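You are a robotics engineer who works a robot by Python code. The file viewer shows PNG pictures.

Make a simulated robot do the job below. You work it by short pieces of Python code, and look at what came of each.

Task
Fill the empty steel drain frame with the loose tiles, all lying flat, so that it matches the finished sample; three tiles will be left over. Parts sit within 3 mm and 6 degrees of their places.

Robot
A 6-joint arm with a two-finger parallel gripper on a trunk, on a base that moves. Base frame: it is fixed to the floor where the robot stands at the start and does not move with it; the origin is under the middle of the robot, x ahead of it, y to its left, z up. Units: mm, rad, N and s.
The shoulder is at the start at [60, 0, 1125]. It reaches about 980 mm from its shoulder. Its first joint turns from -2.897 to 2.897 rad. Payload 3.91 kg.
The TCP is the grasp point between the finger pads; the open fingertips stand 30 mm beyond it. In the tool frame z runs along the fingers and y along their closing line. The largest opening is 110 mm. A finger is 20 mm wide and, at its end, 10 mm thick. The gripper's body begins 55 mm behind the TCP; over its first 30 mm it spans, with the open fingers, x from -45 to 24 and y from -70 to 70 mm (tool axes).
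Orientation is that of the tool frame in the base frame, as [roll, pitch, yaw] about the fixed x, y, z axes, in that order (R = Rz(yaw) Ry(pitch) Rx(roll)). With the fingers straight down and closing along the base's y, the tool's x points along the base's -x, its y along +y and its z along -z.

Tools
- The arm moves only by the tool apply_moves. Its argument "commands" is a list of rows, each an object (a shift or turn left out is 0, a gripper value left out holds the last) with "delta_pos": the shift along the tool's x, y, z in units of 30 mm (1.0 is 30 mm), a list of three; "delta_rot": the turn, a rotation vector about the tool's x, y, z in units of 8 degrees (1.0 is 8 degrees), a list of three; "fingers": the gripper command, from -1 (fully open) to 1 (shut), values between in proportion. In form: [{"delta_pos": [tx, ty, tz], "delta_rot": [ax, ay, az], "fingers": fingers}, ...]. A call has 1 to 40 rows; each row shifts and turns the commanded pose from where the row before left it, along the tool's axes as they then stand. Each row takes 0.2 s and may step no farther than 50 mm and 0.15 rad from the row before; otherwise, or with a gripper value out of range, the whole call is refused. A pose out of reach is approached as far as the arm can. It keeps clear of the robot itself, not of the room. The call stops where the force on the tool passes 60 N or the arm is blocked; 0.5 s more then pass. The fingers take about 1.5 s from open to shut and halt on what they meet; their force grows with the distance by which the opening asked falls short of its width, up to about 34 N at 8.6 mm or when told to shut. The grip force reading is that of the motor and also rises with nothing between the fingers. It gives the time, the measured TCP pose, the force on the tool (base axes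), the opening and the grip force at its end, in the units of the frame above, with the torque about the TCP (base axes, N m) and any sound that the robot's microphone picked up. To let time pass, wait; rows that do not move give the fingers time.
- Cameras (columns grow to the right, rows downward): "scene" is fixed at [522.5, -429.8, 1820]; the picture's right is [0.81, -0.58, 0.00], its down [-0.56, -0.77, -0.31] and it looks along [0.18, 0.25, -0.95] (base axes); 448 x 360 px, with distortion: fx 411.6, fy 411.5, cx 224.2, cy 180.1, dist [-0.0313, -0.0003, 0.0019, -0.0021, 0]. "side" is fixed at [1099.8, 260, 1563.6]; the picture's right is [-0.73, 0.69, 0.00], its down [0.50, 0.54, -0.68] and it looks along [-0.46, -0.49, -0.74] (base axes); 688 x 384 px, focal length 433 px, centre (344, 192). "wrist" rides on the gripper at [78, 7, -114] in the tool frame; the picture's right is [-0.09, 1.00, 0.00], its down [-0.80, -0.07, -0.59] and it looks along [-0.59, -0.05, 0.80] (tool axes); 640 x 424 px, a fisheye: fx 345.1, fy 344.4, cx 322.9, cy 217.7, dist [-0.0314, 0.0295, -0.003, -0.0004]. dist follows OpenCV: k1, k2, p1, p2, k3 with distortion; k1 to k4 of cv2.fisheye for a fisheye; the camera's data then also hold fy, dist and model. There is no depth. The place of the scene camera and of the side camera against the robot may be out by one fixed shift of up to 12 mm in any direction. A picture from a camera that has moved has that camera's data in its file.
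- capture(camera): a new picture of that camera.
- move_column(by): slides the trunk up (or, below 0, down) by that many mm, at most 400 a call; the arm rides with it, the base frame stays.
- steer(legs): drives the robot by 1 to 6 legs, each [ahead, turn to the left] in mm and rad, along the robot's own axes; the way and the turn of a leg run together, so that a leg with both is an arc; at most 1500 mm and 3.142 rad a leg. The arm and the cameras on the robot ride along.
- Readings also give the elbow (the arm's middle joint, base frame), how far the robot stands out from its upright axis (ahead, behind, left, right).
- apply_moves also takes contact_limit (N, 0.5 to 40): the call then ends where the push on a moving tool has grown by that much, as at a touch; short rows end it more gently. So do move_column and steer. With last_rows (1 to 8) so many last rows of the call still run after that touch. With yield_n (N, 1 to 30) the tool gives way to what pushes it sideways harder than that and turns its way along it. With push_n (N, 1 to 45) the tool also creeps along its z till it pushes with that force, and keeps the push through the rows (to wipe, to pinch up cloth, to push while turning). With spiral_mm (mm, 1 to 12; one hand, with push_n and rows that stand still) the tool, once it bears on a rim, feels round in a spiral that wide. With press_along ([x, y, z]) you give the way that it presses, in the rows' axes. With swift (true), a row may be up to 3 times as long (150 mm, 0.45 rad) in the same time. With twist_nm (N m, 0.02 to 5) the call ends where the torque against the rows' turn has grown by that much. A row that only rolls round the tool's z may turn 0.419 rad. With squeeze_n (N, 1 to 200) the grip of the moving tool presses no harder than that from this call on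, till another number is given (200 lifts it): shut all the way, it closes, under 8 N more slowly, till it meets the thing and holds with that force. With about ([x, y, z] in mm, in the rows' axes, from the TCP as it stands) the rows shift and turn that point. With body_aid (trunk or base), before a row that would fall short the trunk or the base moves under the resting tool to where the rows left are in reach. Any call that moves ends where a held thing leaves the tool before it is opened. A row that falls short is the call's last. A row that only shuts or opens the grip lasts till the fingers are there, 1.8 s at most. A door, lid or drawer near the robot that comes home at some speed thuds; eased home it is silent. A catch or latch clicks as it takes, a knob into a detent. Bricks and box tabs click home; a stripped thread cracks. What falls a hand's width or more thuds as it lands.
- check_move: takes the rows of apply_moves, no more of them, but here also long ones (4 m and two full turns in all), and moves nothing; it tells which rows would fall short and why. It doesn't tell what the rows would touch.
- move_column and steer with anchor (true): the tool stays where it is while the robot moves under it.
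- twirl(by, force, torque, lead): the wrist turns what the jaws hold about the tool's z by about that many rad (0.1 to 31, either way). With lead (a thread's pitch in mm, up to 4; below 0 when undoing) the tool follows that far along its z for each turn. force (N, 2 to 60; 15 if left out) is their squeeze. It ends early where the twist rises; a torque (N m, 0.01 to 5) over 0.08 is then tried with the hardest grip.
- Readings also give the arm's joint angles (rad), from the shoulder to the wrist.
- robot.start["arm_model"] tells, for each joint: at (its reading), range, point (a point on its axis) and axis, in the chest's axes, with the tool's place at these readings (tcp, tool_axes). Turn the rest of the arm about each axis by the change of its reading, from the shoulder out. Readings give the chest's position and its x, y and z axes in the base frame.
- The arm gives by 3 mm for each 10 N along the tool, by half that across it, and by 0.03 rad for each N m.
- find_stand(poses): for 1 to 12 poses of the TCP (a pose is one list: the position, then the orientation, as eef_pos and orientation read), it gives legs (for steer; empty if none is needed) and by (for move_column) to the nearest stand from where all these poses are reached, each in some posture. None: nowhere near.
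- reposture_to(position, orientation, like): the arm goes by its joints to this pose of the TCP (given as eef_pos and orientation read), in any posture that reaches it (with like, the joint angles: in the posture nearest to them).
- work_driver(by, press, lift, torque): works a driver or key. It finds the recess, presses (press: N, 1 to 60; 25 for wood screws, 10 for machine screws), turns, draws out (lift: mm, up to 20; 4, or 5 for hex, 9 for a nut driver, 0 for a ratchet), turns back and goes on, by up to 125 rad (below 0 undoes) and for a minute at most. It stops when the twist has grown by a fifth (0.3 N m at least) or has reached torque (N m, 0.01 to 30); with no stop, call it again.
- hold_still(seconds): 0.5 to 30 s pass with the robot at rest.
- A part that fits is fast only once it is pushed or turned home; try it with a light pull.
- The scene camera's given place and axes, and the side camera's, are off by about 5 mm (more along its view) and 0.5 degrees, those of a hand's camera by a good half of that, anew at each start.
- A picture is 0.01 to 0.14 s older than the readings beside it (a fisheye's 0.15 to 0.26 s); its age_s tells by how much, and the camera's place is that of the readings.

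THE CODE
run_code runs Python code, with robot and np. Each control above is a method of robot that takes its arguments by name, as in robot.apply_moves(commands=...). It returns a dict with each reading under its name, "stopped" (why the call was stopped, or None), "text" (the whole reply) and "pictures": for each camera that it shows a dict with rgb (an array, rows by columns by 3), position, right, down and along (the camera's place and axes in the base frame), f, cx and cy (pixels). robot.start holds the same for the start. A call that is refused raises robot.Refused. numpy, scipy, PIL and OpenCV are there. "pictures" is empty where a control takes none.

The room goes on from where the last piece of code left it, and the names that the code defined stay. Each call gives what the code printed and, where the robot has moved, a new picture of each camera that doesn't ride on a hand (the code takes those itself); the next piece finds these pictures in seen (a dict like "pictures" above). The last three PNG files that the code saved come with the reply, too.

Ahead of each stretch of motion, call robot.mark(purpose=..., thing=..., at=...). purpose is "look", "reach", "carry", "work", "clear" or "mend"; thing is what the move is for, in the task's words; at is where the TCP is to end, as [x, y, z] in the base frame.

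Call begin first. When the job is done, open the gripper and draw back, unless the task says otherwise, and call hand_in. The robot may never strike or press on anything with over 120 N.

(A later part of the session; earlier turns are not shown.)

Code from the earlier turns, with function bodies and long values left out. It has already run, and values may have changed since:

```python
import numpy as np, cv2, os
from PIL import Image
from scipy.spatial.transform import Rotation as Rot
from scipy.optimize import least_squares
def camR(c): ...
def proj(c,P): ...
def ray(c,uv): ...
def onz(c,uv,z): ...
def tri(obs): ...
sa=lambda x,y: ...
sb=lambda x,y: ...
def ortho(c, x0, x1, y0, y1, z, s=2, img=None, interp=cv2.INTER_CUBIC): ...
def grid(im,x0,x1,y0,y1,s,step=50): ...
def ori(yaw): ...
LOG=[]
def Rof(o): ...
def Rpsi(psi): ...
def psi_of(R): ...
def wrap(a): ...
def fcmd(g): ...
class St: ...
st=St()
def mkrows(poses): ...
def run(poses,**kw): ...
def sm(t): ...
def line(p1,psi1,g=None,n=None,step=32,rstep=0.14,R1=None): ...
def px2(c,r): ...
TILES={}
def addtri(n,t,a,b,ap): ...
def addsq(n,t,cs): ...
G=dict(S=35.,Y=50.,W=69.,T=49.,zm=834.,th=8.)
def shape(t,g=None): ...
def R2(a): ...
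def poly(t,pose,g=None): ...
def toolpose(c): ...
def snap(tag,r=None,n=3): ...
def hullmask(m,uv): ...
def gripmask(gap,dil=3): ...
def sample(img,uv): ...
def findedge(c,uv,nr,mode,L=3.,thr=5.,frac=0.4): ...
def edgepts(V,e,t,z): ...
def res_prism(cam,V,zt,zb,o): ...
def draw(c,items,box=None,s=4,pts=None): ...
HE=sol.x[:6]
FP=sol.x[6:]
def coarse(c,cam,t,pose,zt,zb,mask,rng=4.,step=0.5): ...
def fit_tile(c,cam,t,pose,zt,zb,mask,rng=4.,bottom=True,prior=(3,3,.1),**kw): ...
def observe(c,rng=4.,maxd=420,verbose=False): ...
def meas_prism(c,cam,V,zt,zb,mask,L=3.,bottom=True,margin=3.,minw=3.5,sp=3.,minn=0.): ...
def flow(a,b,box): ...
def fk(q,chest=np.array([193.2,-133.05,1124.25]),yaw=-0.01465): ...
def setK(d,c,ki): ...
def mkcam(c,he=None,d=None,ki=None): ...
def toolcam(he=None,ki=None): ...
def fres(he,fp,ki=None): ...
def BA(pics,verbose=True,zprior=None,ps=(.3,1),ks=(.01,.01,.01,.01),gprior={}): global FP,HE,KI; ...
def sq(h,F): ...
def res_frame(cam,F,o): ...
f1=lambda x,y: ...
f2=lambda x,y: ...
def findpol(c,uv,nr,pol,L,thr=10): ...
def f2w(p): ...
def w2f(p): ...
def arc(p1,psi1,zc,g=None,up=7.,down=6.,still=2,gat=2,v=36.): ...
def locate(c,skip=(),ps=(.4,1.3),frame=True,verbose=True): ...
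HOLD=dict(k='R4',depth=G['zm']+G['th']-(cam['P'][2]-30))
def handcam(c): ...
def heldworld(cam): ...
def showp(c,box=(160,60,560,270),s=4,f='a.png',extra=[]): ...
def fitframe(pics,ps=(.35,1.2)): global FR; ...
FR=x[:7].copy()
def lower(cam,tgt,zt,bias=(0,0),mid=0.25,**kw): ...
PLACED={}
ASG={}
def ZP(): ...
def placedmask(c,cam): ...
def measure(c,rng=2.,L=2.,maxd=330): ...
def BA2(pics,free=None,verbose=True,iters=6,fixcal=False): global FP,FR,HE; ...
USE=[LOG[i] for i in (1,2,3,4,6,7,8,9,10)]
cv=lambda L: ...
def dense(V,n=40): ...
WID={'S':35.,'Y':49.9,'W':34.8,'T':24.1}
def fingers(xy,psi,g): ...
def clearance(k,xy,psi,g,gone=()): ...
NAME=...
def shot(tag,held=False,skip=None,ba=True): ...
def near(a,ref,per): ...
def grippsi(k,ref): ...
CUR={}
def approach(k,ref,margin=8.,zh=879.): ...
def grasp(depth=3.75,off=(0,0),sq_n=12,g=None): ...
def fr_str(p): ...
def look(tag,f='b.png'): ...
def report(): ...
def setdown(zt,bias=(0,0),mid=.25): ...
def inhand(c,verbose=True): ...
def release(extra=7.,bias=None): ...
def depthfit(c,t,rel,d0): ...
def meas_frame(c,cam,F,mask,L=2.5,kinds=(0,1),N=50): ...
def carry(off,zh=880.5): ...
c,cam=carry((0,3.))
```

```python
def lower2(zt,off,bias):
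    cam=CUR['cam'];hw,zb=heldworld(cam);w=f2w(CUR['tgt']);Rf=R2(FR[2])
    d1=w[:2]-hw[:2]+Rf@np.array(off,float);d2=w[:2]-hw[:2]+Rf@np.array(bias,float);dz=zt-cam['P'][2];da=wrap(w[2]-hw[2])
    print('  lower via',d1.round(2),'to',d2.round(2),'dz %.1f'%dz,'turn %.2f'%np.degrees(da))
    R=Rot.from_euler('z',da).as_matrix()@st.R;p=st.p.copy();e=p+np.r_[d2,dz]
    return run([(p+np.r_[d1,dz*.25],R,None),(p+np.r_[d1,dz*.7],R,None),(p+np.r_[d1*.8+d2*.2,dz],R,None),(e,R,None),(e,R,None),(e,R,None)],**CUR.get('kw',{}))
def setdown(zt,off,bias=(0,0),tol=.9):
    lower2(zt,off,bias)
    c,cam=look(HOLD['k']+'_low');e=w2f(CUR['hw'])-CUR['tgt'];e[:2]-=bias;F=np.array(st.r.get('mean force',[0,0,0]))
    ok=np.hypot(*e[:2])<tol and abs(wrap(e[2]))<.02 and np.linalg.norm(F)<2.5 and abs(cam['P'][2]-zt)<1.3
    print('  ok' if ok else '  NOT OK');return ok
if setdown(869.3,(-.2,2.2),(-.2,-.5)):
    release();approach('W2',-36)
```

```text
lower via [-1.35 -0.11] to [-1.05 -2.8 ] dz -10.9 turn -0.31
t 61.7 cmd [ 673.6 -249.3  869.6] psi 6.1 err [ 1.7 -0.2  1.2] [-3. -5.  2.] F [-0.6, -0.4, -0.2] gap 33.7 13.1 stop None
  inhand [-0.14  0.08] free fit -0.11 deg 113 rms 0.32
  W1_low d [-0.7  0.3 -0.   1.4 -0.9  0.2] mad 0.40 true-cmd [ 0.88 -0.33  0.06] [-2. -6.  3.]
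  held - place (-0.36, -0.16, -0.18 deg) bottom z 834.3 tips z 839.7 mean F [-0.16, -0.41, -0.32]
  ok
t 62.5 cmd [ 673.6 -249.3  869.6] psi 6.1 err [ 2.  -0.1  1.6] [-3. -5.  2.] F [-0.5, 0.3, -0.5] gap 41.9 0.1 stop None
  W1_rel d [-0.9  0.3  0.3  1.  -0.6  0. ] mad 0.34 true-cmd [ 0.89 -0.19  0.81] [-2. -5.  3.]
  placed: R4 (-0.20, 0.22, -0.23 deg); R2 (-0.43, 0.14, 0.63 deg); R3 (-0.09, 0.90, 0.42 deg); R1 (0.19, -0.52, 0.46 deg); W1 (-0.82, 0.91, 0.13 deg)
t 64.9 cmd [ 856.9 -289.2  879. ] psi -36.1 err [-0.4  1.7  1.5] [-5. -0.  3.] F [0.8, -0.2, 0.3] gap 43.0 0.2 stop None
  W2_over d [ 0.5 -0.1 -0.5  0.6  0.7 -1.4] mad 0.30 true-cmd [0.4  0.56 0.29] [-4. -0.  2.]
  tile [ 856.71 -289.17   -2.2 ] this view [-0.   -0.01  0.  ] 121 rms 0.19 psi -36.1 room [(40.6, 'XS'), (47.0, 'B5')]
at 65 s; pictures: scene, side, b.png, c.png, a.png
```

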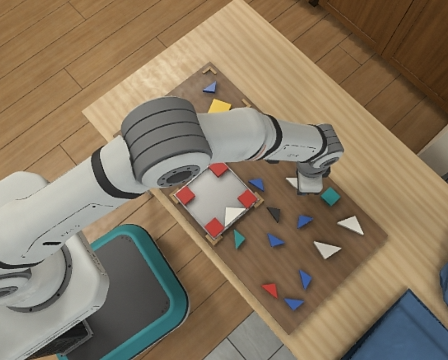

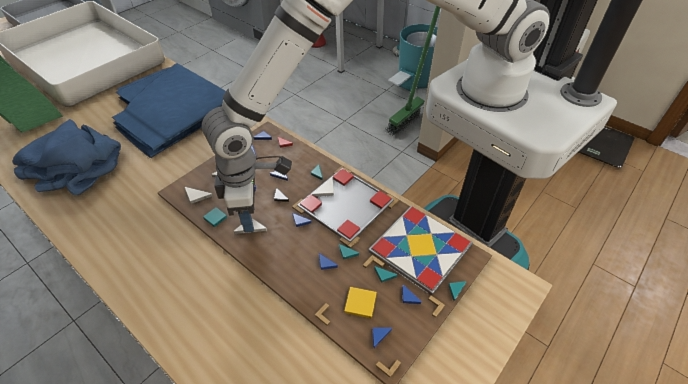

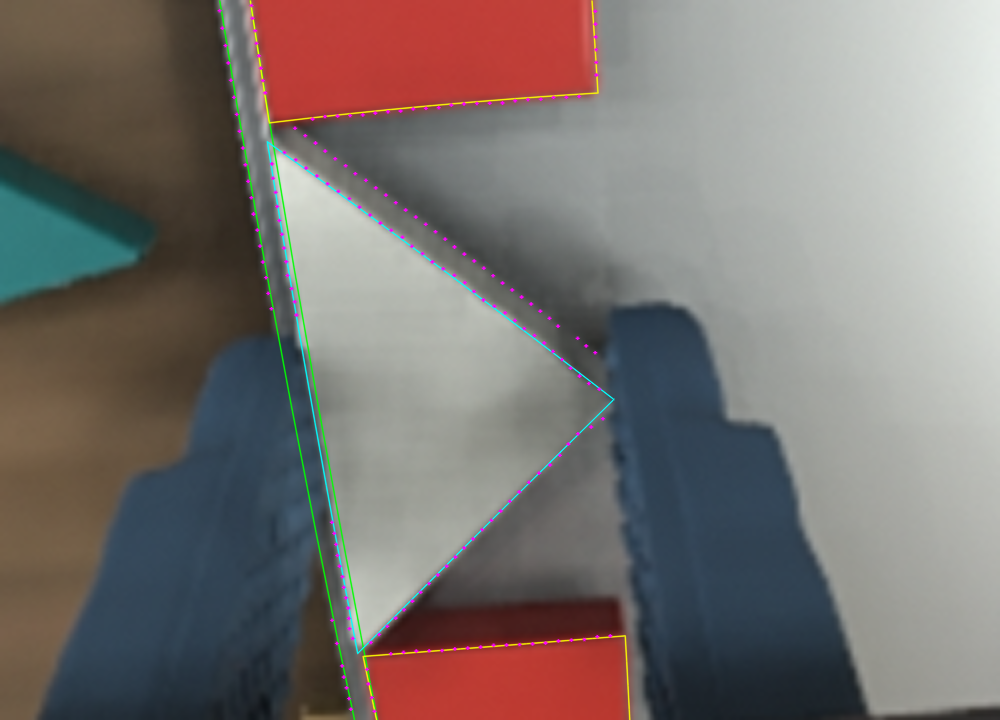

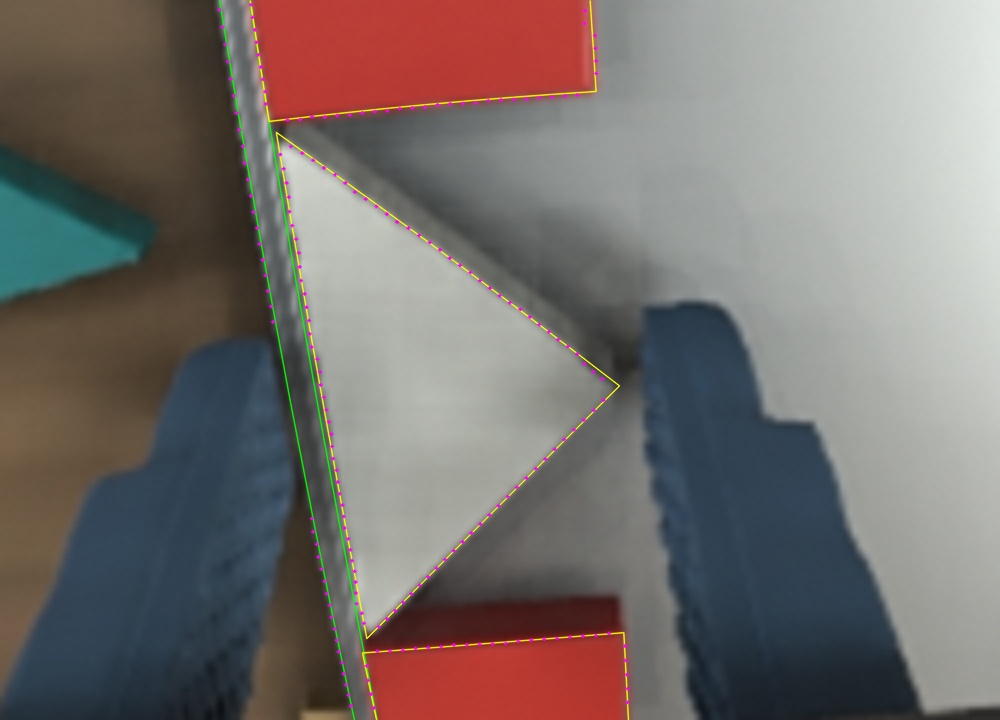

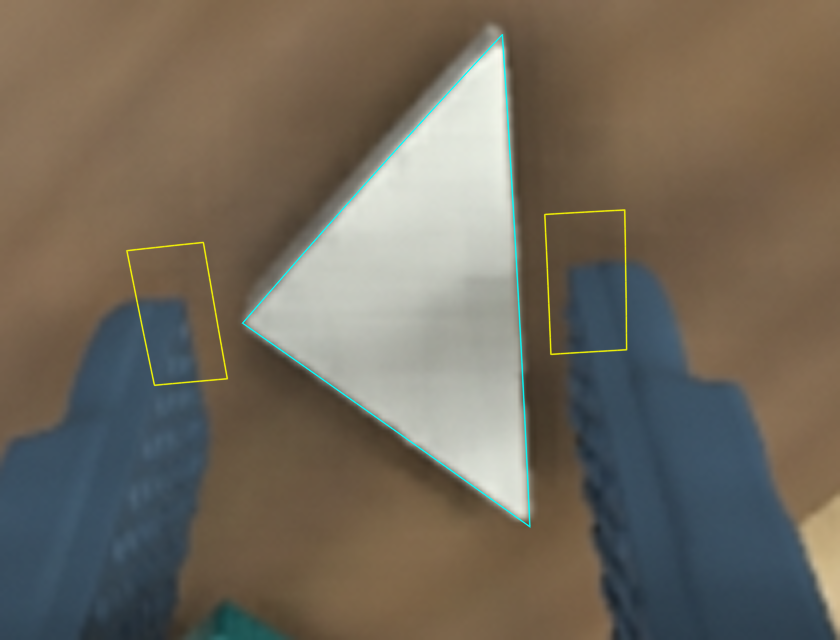

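```python
import copy
def save(): return copy.deepcopy((HE,FP,FR,G,{k:T['pose'] for k,T in TILES.items()},{k:T['pose'] for k,T in PLACED.items()},[q['d'] for q in USE]))
def restore(s):
    global HE,FP,FR
    HE,FP,FR=s[0].copy(),s[1].copy(),s[2].copy();G.update(s[3])
    for k,v in s[4].items(): TILES[k]['pose']=v.copy()
    for k,v in s[5].items(): PLACED[k]['pose']=v.copy()
    for q,d in zip(USE,s[6]): q['d']=d.copy()
tags=[q['tag'] for q in USE];print(list(enumerate(tags)))
i0=tags.index('R1_low');S0=save()
for sub in (USE[:i0],USE[i0:]):
    BA2(sub);report();print([(q['tag'],round(q['mad'],2)) for q in sub]);print({k:TILES[k]['pose'].round(2) for k in ('T4','B4','T3','XK','B6')})
    restore(S0)
c=USE[-1];cam=mkcam(c)
showp(c,(100,0,640,260),3,'a.png',extra=[(cam,poly(T['t'],T['pose']),ZP(),(255,255,0)) for T in PLACED.values()])
c=USE[-2];cam=mkcam(c)
showp(c,(100,0,640,260),3,'b.png',extra=[(cam,poly(T['t'],T['pose']),ZP(),(255,255,0)) for T in PLACED.values()])
```

```text
[(0, 'stand'), (1, 'R4_hi'), (2, 'R4_lo'), (3, 'R4_859'), (4, 'R4_touch2'), (5, 'R4_grip'), (6, 'R4_hover'), (7, 'R4_low'), (8, 'R4_rel'), (9, 'R2_over'), (10, 'R2_grip'), (11, 'R2_hover'), (12, 'R2_low'), (13, 'R2_rel'), (14, 'R3_over'), (15, 'R3_grip'), (16, 'R3_hover'), (17, 'R3_low'), (18, 'R3_low2'), (19, 'R3_rel'), (20, 'R1_over'), (21, 'R1_grip'), (22, 'R1_hover'), (23, 'R1_low'), (24, 'R1_low2'), (25, 'R1_rel'), (26, 'W1_over'), (27, 'W1_grip'), (28, 'W1_hover'), (29, 'W1_low'), (30, 'W1_rel'), (31, 'W2_over')]
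HE [-2.53  4.    1.35  0.18 -1.2   0.36] FP [ 1.08  9.46 30.27] {'S': 34.86, 'Y': 50.0, 'W': 69.6, 'T': 47.91, 'zm': 828.65, 'th': 8.94, 'bias': 0.01, 'thp': 8.94} 
FR [ 668.889 -195.8      0.112   75.282   72.042  837.629  832.62 ] mad 0.24 9254
  placed: R4 (-0.38, 0.21, -0.12 deg); R2 (-0.38, 0.18, 0.54 deg); R3 (-0.49, 0.27, 0.01 deg); R1 (0.05, -0.41, 0.52 deg); W1 (-0.84, 1.01, 0.19 deg)
[('stand', np.float64(0.26)), ('R4_hi', np.float64(0.18)), ('R4_lo', np.float64(0.18)), ('R4_859', np.float64(0.22)), ('R4_touch2', np.float64(0.26)), ('R4_grip', np.float64(0.17)), ('R4_hover', np.float64(0.25)), ('R4_low', np.float64(0.21)), ('R4_rel', np.float64(0.28)), ('R2_over', np.float64(0.24)), ('R2_grip', np.float64(0.22)), ('R2_hover', np.float64(0.24)), ('R2_low', np.float64(0.22)), ('R2_rel', np.float64(0.25)), ('R3_over', np.float64(0.21)), ('R3_grip', np.float64(0.29)), ('R3_hover', np.float64(0.23)), ('R3_low', np.float64(0.24)), ('R3_low2', np.float64(0.27)), ('R3_rel', np.float64(0.3)), ('R1_over', np.float64(0.34)), ('R1_grip', np.float64(0.26)), ('R1_hover', np.float64(0.33))]
{'T4': array([ 656.06, -312.64,   -0.53]), 'B4': array([ 777.25, -225.18,    0.35]), 'T3': array([760.5 , -97.94,   0.33]), 'XK': array([ 766.79, -311.77,   -0.04]), 'B6': array([ 717.2 , -366.56,   -2.7 ])}
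HE [-2.45  2.91  1.38 -4.36 -2.94 -3.86] FP [ 0.99  9.44 30.  ] {'S': 34.7, 'Y': 51.49, 'W': 69.34, 'T': 47.53, 'zm': 828.78, 'th': 9.26, 'bias': 0.08, 'thp': 9.26} 
FR [ 669.241 -195.7      0.116   75.23    71.982  838.203  832.916] mad 0.26 4552
  placed: R4 (-0.32, 0.27, -0.32 deg); R2 (-0.88, 0.06, 0.48 deg); R3 (-0.03, 0.91, 0.11 deg); R1 (-0.03, -0.66, 0.33 deg); W1 (-1.16, 0.95, 0.11 deg)
[('R1_low', np.float64(0.24)), ('R1_low2', np.float64(0.22)), ('R1_rel', np.float64(0.26)), ('W1_over', np.float64(0.23)), ('W1_grip', np.float64(0.3)), ('W1_hover', np.float64(0.31)), ('W1_low', np.float64(0.28)), ('W1_rel', np.float64(0.28)), ('W2_over', np.float64(0.26))]
{'T4': array([ 656.33, -312.6 ,   -0.53]), 'B4': array([ 777.26, -225.67,    0.35]), 'T3': array([759.86, -97.37,   0.33]), 'XK': array([ 766.23, -310.88,   -0.04]), 'B6': array([ 717.36, -365.52,   -2.7 ])}
at 65 s; pictures: a.png, b.png
```

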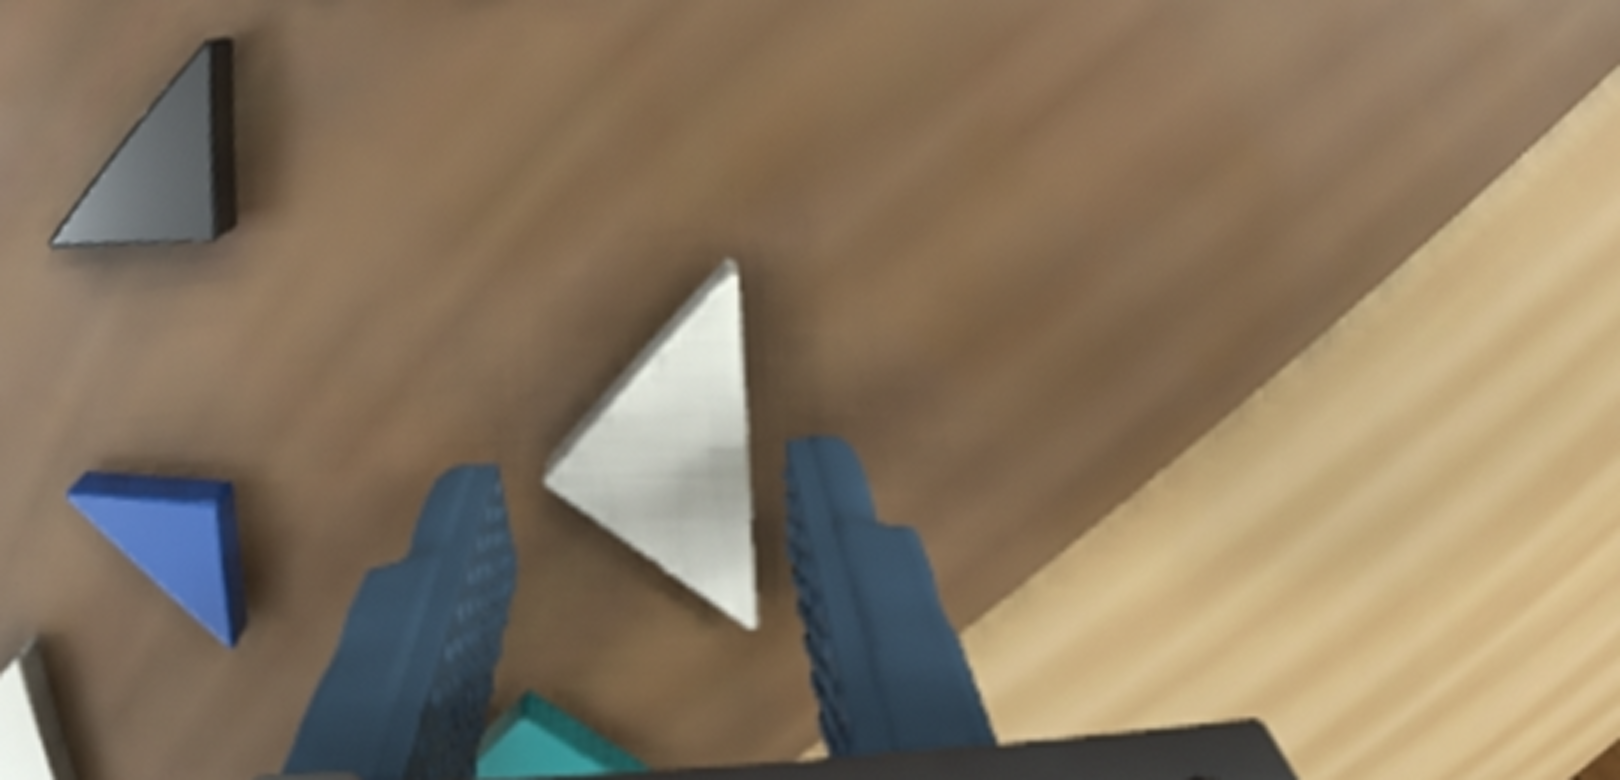

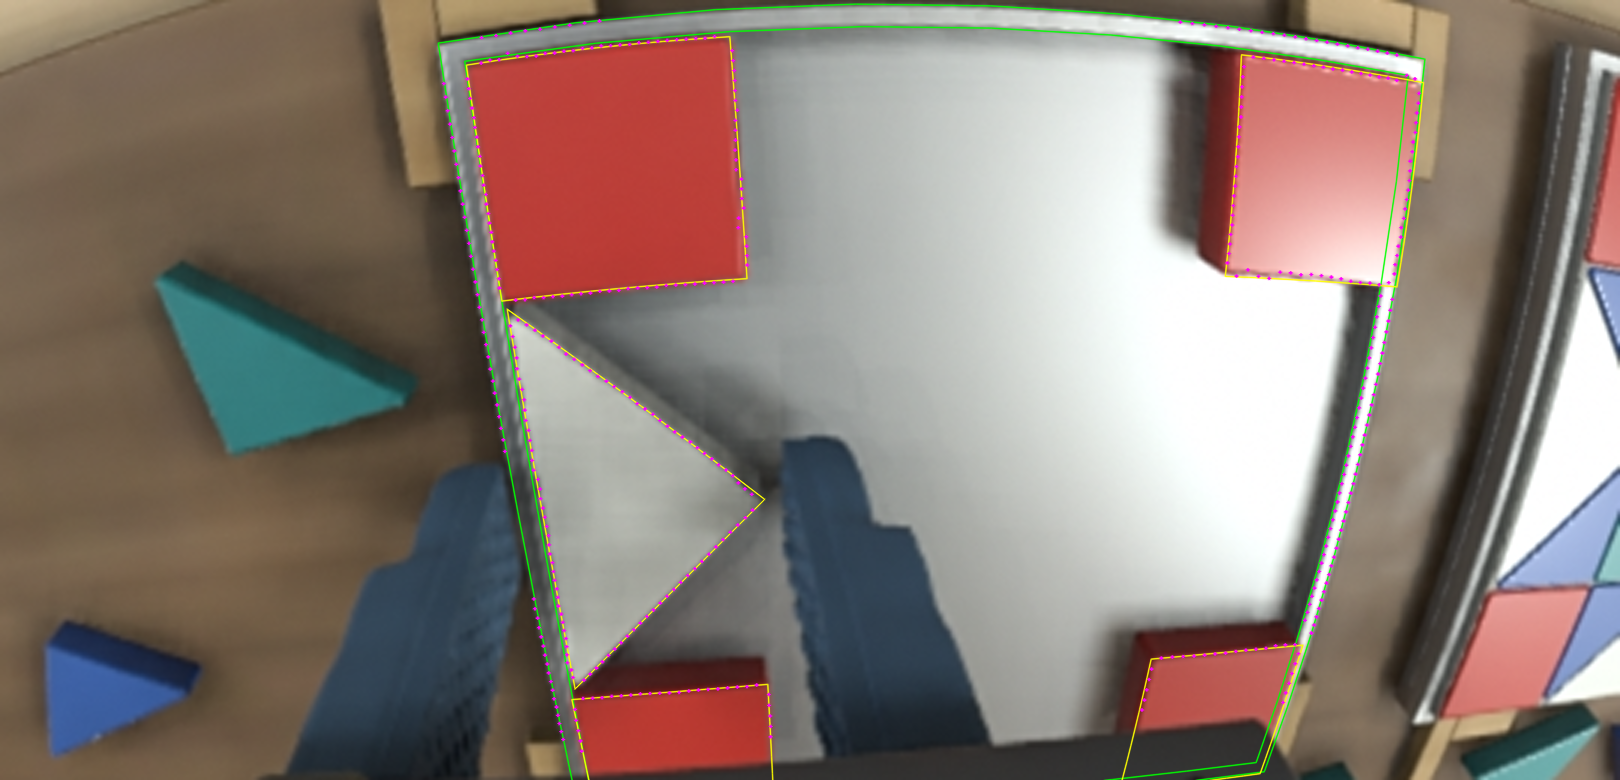

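```python
_measure=measure
def measure(c,rng=2.,L=2.,maxd=330):
    _measure(c,rng,L,maxd);P=mkcam(c)['P'][:2]
    for k in list(c['po']):
        if np.linalg.norm(PLACED[k]['pose'][:2]-P)>88: del c['po'][k]
for q in USE:
    for k in list(q.get('po',{})):
        if np.linalg.norm(PLACED[k]['pose'][:2]-mkcam(q)['P'][:2])>88: del q['po'][k]
BA2(USE);report()
def moved(c):
    cam=mkcam(c);ch=False
    for k,o in c['po'].items():
        T=PLACED[k]
        if len(o)<22 or len(set(o[:,0]))<2 or np.linalg.norm(T['pose'][:2]-cam['P'][:2])>60: continue
        s=least_squares(lambda x:np.r_[res_prism(cam,poly(T['t'],x),ZP(),FR[6],o),(x-T['pose'])/[1.5,1.5,.04]],T['pose'],loss='soft_l1',f_scale=.3,x_scale=[1,1,.05])
        d=s.x-T['pose']
        if np.hypot(*d[:2])>.35 or abs(d[2])>.02:
            print('  ',k,'seems shifted by',(R2(-FR[2])@d[:2]).round(2),'%.1f deg'%np.degrees(d[2]));ch=True;T['pose']=s.x;T['p0']=s.x.copy()
            for q in USE[:-1]: q.get('po',{}).pop(k,None)
    return ch
_shot=shot
def shot(tag,held=False,skip=None):
    c,cam=_shot(tag,held,skip)
    if tag.endswith(('_rel','_low','_chk')) and moved(c):
        measure(c);BA2(USE,verbose=False,iters=4);cam=mkcam(c)
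    return c,cam
def cycle(depth,off,zt,bias,nxt=None,goff=(0,0),sq_n=14,**kw):
    t=TILES[CUR['k']]['t'];gap=grasp(depth,off=goff,sq_n=sq_n)
    if abs(gap-(WID[t]-.8))>1.3 or HOLD['depth']<2.2: print('CHECK GRIP');return
    carry(off)
    e=w2f(CUR['hw'])-CUR['tgt']
    if abs(CUR['slip'])>.9 or np.hypot(*(e[:2]-off))>2.5 or abs(wrap(e[2]))>.04: print('CHECK HOLD');return
    if setdown(zt,off,bias):
        release()
        if nxt: approach(*nxt,**kw)
c=USE[-1];CUR['cam']=mkcam(c);CUR['pose']=TILES['W2']['pose'].copy()
cycle(4.3,(0,-2.5),869.0,(0,.7),('W4',-49))
```

```text
HE [-2.32  3.84  1.33 -0.34 -2.   -0.35] FP [ 1.12  9.48 30.33] {'S': 34.9, 'Y': 49.99, 'W': 69.5, 'T': 47.72, 'zm': 828.68, 'th': 9.14, 'bias': -0.03, 'thp': 9.14} 
FR [ 668.823 -195.728    0.112   75.297   72.05   837.784  832.692] mad 0.26 12818
  placed: R4 (-0.11, 0.36, -0.13 deg); R2 (-0.29, 0.20, 0.30 deg); R3 (-0.51, 0.32, 0.04 deg); R1 (0.01, -0.48, 0.13 deg); W1 (-0.70, 1.00, 0.15 deg)
t 66.8 cmd [ 856.3 -289.7  863.4] psi -36.2 err [ 0.8 -0.   0.6] [-5. -0.  5.] F [-0.4, 0.1, -0.1] gap 33.9 13.1 stop None
  inhand [-1.29 -0.21] free fit -0.03 deg 111 rms 0.22
  W2_grip d [ 0.5  0.1  0.4 -0.3 -0.2  1. ] mad 0.37 true-cmd [1.43 0.31 1.29] [-4. -0.  6.]
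  depth 3.17
  inhand [-0.74 -0.32] free fit -0.03 deg 113 rms 0.25
t 69.9 cmd [ 663.7 -144.   880.5] psi 6.4 err [-0.1  0.4 -1. ] [-0. -2.  5.] F [-0.4, -0.6, -0.3] gap 33.9 13.3 stop None
  inhand [-0.88 -0.22] free fit -0.04 deg 106 rms 0.32
  W2_hover d [-1.2 -0.2 -0.1  1.3 -0.7 -5.1] mad 0.36 true-cmd [-0.34 -0.48 -1.45] [ 1. -2.  1.]
  held - place (-0.53, -2.85, 0.04 deg) bottom z 843.1 tips z 849.1 mean F [0.23, -0.37, -0.04]
  apparent slip -0.27 size fit (array([-1.59, -0.09, -1.57,  4.57]), np.float64(0.29))
  lower via [0.48 0.4 ] to [0.13 3.58] dz -10.1 turn -0.04
t 71.1 cmd [ 663.9 -140.5  870.4] psi 6.4 err [ 0.9  1.  -0.8] [-2. -2.  5.] F [0.2, -1.8, -0.1] gap 33.9 12.6 stop None
  inhand [-0.81 -0.3 ] free fit -0.04 deg 113 rms 0.30
  W2_low d [-0.6 -0.9  0.   0.5 -0.9  0.5] mad 0.26 true-cmd [ 0.36 -0.48 -1.17] [-1. -2.  7.]
  held - place (0.72, 0.43, 0.36 deg) bottom z 833.3 tips z 839.3 mean F [0.71, -1.24, -0.32]
  ok
t 72.1 cmd [ 663.9 -140.5  870.4] psi 6.4 err [ 0.6  0.5 -1. ] [-2. -2.  5.] F [-0.1, -0.1, -0.3] gap 43.6 0.0 stop None
  W2_rel d [-0.7 -0.7  0.3  0.2 -0.4  1.8] mad 0.26 true-cmd [ 0.77 -0.42 -0.81] [-1. -3.  7.]
  placed: R4 (-0.19, 0.37, -0.14 deg); R2 (-0.40, 0.21, 0.29 deg); R3 (-0.61, 0.37, 0.06 deg); R1 (-0.05, -0.49, 0.37 deg); W1 (-0.83, 1.00, 0.15 deg); W2 (0.27, 0.10, 0.44 deg)
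t 75.6 cmd [ 803.9 -457.1  879. ] psi -49.1 err [0.4 1.5 1.7] [-3. -4. -2.] F [0.6, -0.2, 0.3] gap 42.9 0.0 stop None
  W4_over d [-0.1 -0.2 -0.8  0.2  0.4  0.5] mad 0.32 true-cmd [0.43 0.37 0.4 ] [-2. -5.  0.]
  tile [ 803.94 -456.9    -2.43] this view [-0.02  0.08 -0.  ] 121 rms 0.31 psi -49.3 room [(37.7, 'B7'), (44.0, 'W3')]
at 76 s; pictures: scene, side, b.png, c.png, a.png
```

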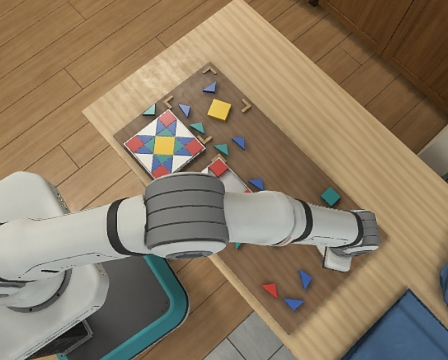

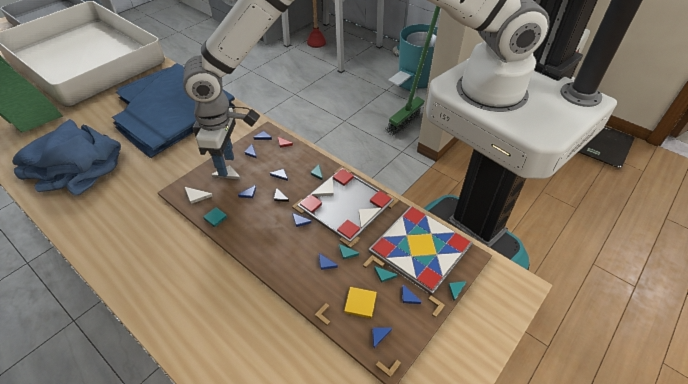

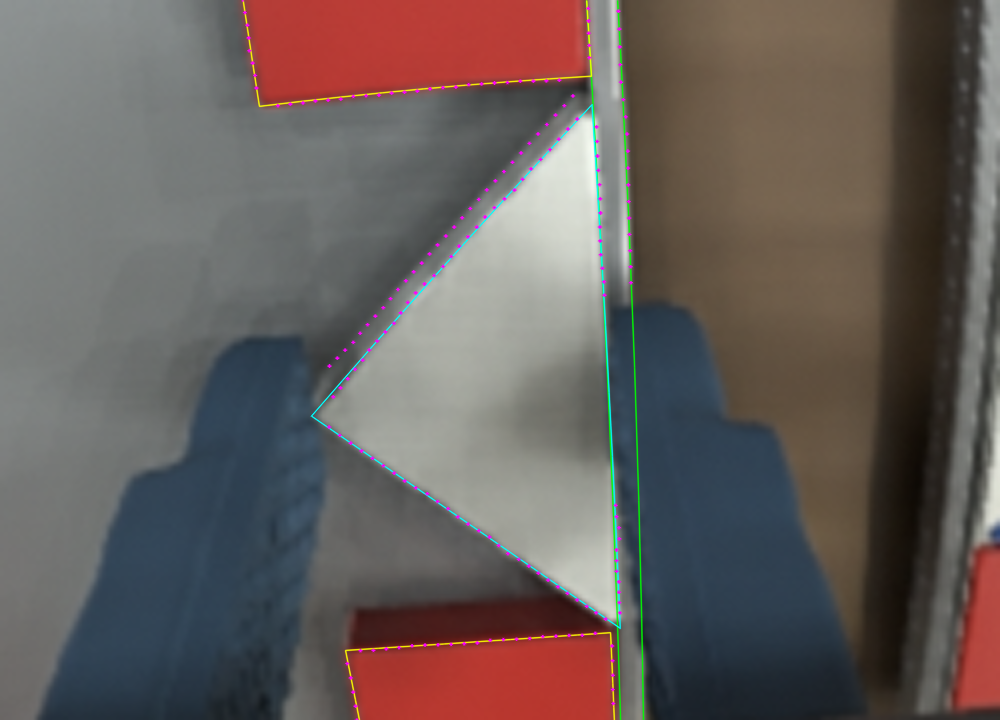

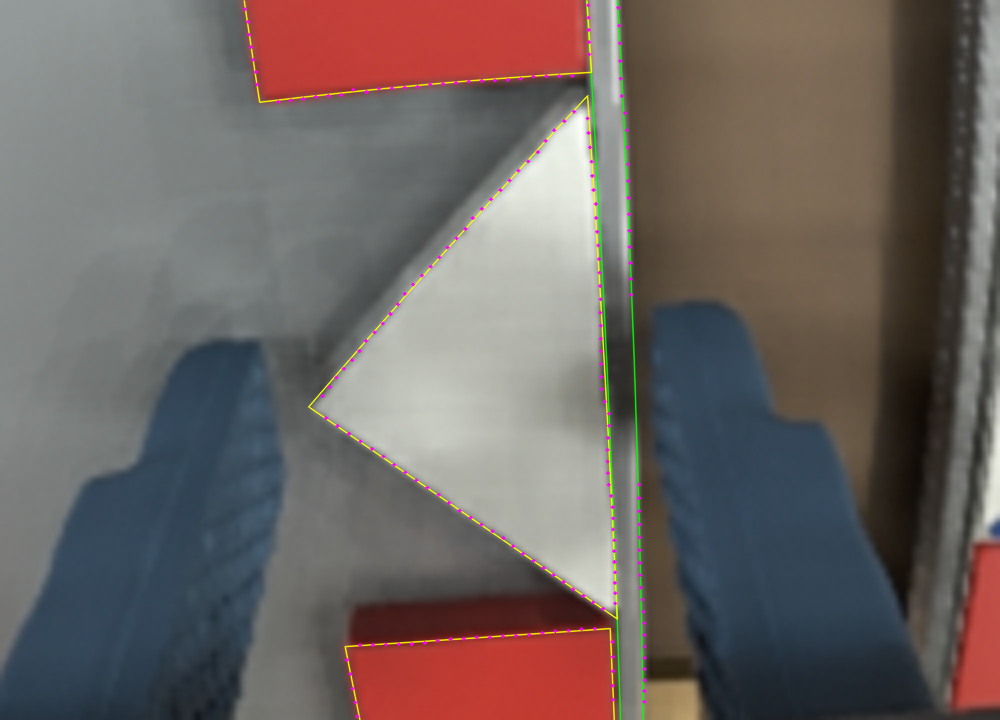

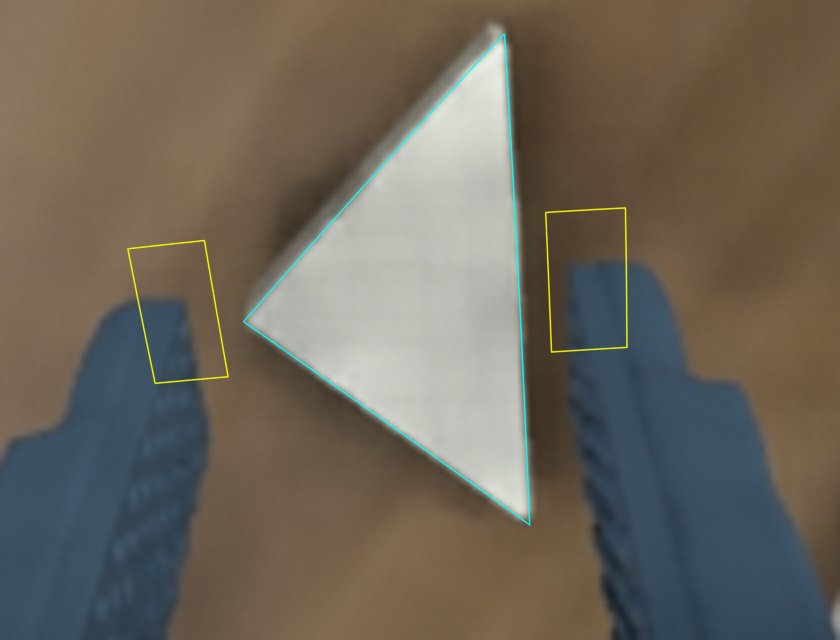

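```python
cycle(4.2,(-2.5,-.15),869.0,(.7,-.15),('W3',-61))
```

```text
t 77.4 cmd [ 803.5 -457.2  863.3] psi -49.4 err [ 1.4 -0.2  0.2] [-3. -6.  5.] F [0.6, 0.2, 0.1] gap 34.0 12.7 stop None
  inhand [-0.52 -0.35] free fit -0.12 deg 113 rms 0.27
  W4_grip d [-1.2  0.5  0.6  0.2  0.1 -0.1] mad 0.34 true-cmd [ 0.99 -0.43 -0.18] [-2. -5.  6.]
  depth 4.78
  inhand [-0.82 -0.28] free fit -0.11 deg 114 rms 0.23
t 80.7 cmd [ 720.6 -190.8  880.5] psi -83.6 err [ 1.3 -1.2  2. ] [-4. -4.  4.] F [-0.1, 1.2, -0.4] gap 33.9 12.8 stop None
  inhand [-0.83 -0.32] free fit -0.13 deg 109 rms 0.30
  W4_hover d [-0.8  1.1 -0.4  1.1 -0.   0.8] mad 0.22 true-cmd [-0.19 -1.08  0.65] [-2. -6.  4.]
  held - place (-2.67, -1.23, 0.21 deg) bottom z 846.7 tips z 851.2 mean F [-0.02, 0.22, -0.56]
  apparent slip -0.03 size fit (array([-1.11, -0.32, -1.57,  5.22]), np.float64(0.29))
  lower via [0.05 1.09] to [3.23 1.45] dz -12.2 turn -0.21
t 82.1 cmd [ 723.8 -189.4  868.3] psi -83.8 err [-0.   0.5  0.1] [-4. -3.  5.] F [-2.8, 0.1, -0.9] gap 33.9 13.3 stop None
  inhand [-0.8  -0.35] free fit -0.15 deg 108 rms 0.38
  W4_low d [-0.6  0.5  0.6  1.8  0.1  1.1] mad 0.25 true-cmd [-0.08 -0.4   0.69] [-2. -3.  6.]
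   R2 seems shifted by [ 0.26 -0.8 ] -0.3 deg
  held - place (0.82, 0.48, 0.09 deg) bottom z 834.7 tips z 839.1 mean F [-1.44, -0.1, -0.7]
  ok
t 82.9 cmd [ 723.8 -189.4  868.3] psi -83.8 err [ 0.4  0.4 -0.3] [-3. -2.  3.] F [0.1, 0.6, 0.4] gap 41.6 0.0 stop None
  W4_rel d [-0.5  0.4  0.6  0.6  0.   0.4] mad 0.21 true-cmd [ 0.42 -0.49  0.23] [-3. -3.  4.]
  placed: R4 (-0.09, 0.36, -0.15 deg); R2 (-0.40, -1.00, 0.08 deg); R3 (-0.54, 0.34, 0.07 deg); R1 (0.44, -0.52, 0.26 deg); W1 (-0.56, 0.98, 0.16 deg); W2 (0.60, 0.08, 0.40 deg); W4 (0.63, 0.26, -0.23 deg)
t 86.2 cmd [ 902.3 -439.4  879. ] psi -60.5 err [0.6 1.5 2.6] [3. 0. 0.] F [0.1, -0.9, -0.6] gap 42.6 0.2 stop None
  W3_over d [ 0.8 -0.   0.3  0.1  0.7  1.2] mad 0.18 true-cmd [1.2  0.02 2.38] [4. 1. 3.]
  tile [ 902.07 -439.44    0.51] this view [-0.02  0.02  0.  ] 119 rms 0.28 psi -60.5 room [(42.4, 'XS'), (80.2, 'B5')]
at 86 s; pictures: scene, side, b.png, c.png, a.png
```

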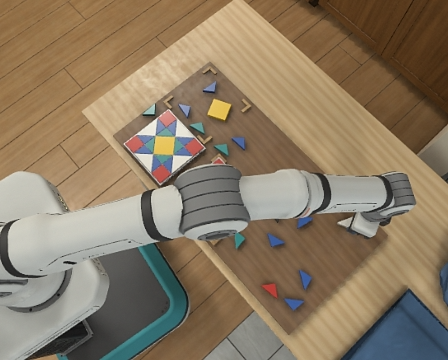

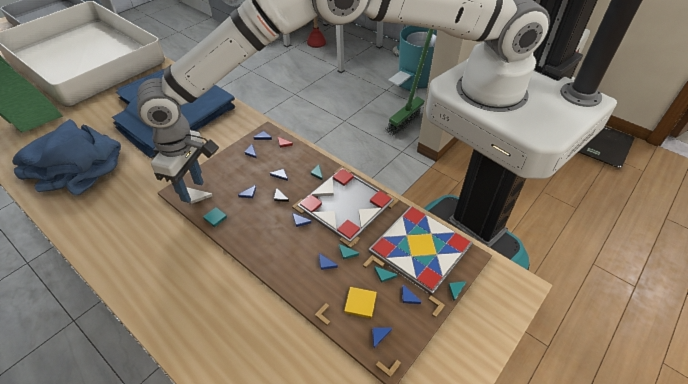

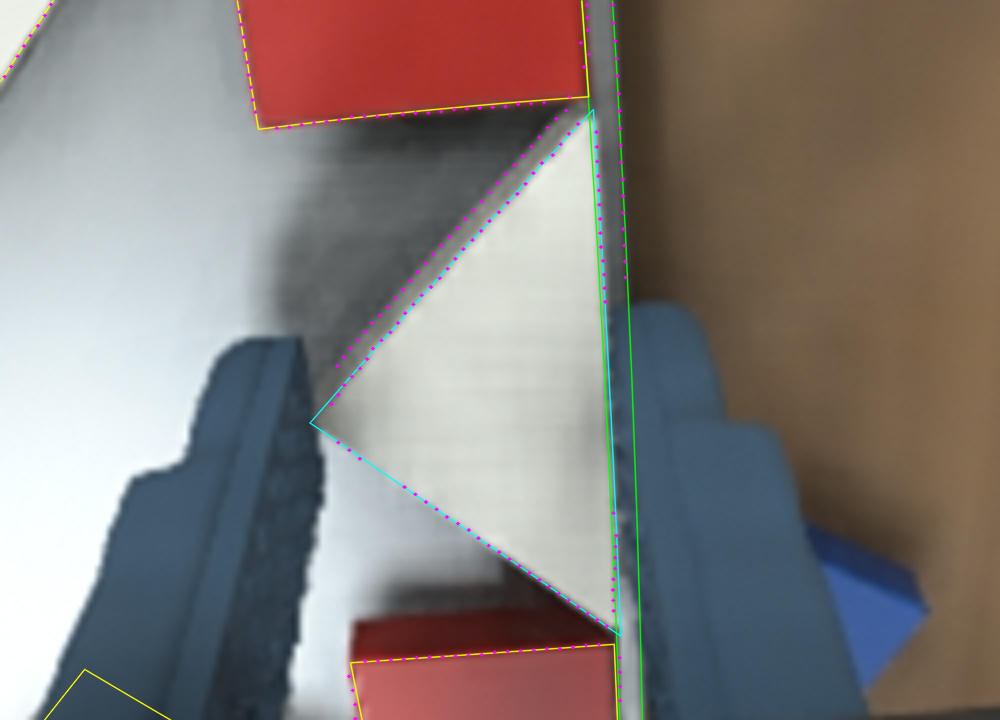

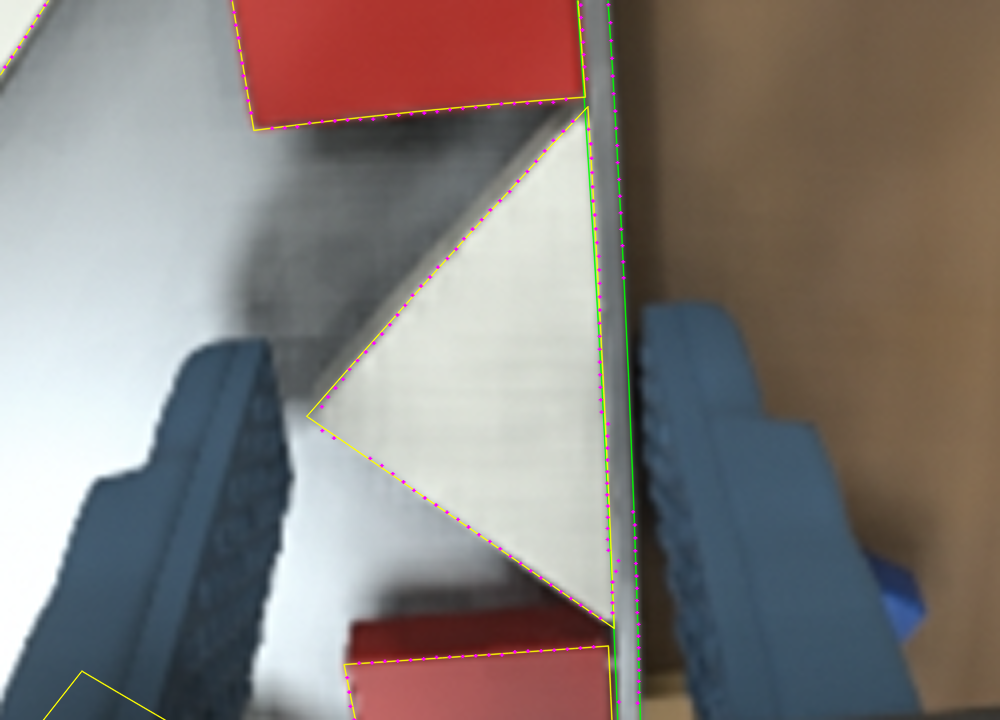

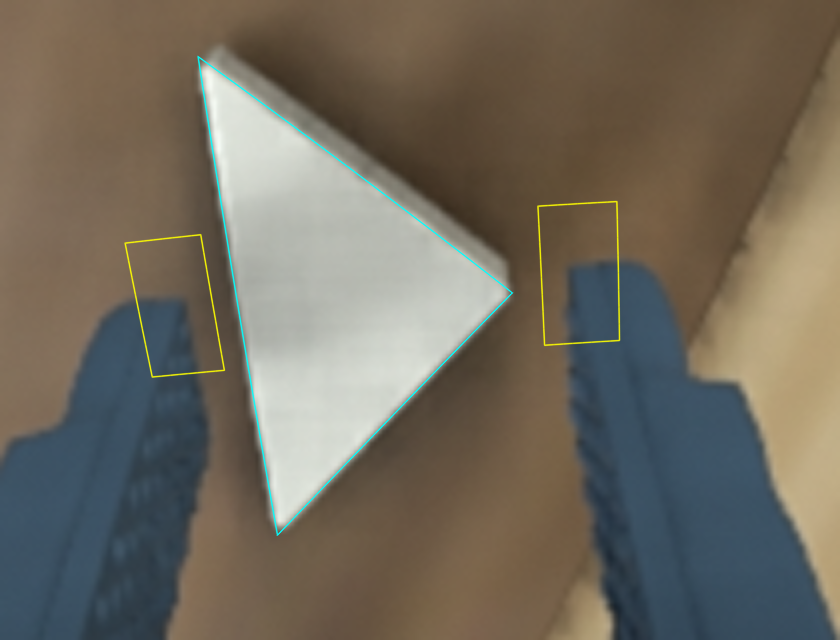

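```python
cycle(4.2,(2.5,.3),869.0,(-.7,.3),('B3',-80))
```

```text
t 88.2 cmd [ 900.8 -439.4  861.3] psi -60.7 err [0.1 0.4 2.7] [-2. -6.  4.] F [0.6, -0.1, 0.4] gap 33.9 13.1 stop None
  inhand [0.23 0.09] free fit -0.06 deg 114 rms 0.33
  W3_grip d [-0.   0.3  0.5  0.   0.8  0.7] mad 0.26 true-cmd [ 0.64 -0.04  2.41] [-1. -4.  7.]
  depth 4.16
  inhand [0.25 0.08] free fit -0.06 deg 114 rms 0.33
t 92.0 cmd [ 617.5 -200.9  880.5] psi -83.6 err [0.4 0.3 1.3] [-0.  2.  3.] F [0.1, 0.1, 0.8] gap 33.6 12.9 stop None
  inhand [0.25 0.19] free fit -0.03 deg 114 rms 0.37
  W3_hover d [-0.2  0.5  0.1  1.6 -1.   2. ] mad 0.30 true-cmd [ 0.59 -0.1   0.62] [1. 0. 5.]
  held - place (3.17, 0.20, 0.30 deg) bottom z 846.1 tips z 851.1 mean F [0.73, -0.16, -0.25]
  apparent slip 0.00 size fit (array([0.61, 0.12, 1.57, 3.41]), np.float64(0.33))
  lower via [-0.68  0.03] to [-3.86 -0.33] dz -12.1 turn -0.30
t 93.3 cmd [ 613.6 -201.2  868.4] psi -83.9 err [1.3 1.5 1.5] [-5. -5.  0.] F [0.9, 1.0, -0.2] gap 33.6 13.0 stop None
  inhand [0.25 0.06] free fit -0.12 deg 113 rms 0.41
  W3_low d [-0.6 -0.6 -0.1  1.2 -2.2  1.2] mad 0.33 true-cmd [ 0.64 -0.11  0.66] [-3. -8.  2.]
   R4 seems shifted by [-0.42 -1.14] 0.1 deg
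  held - place (-0.60, 0.11, -0.20 deg) bottom z 834.2 tips z 839.2 mean F [0.91, 0.11, -0.65]
  ok
t 94.1 cmd [ 613.6 -201.2  868.4] psi -83.9 err [0.2 0.3 0.7] [-5. -5.  0.] F [0.2, -0.4, 0.7] gap 41.8 0.1 stop None
  W3_rel d [-0.3 -0.6  0.5  0.7 -0.5  1.6] mad 0.28 true-cmd [-0.05 -0.68  0.56] [-4. -7.  2.]
  placed: R4 (-0.63, -0.93, 0.07 deg); R2 (-0.40, -0.83, 0.08 deg); R3 (-0.48, 0.39, 0.05 deg); R1 (0.41, -0.52, 0.24 deg); W1 (-0.60, 1.01, 0.13 deg); W2 (0.61, 0.08, 0.38 deg); W4 (0.58, 0.35, -0.19 deg); W3 (-0.20, -0.22, 0.28 deg)
t 96.6 cmd [ 807.8 -109.   879. ] psi -79.8 err [1.3 0.6 0.5] [-0.  2. -1.] F [-0.2, -0.3, 0.0] gap 32.3 0.2 stop None
  B3_over d [ 0.4 -0.2 -0.2 -0.3  0.2 -0. ] mad 0.32 true-cmd [ 1.83 -0.21 -0.13] [ 0.  1. -1.]
  tile [ 807.76 -108.98    0.18] this view [0.05 0.09 0.01] 79 rms 0.26 psi -79.8 room [(12.1, 'T3'), (36.5, 'fb0')]
at 97 s; pictures: scene, side, b.png, c.png, a.png
```

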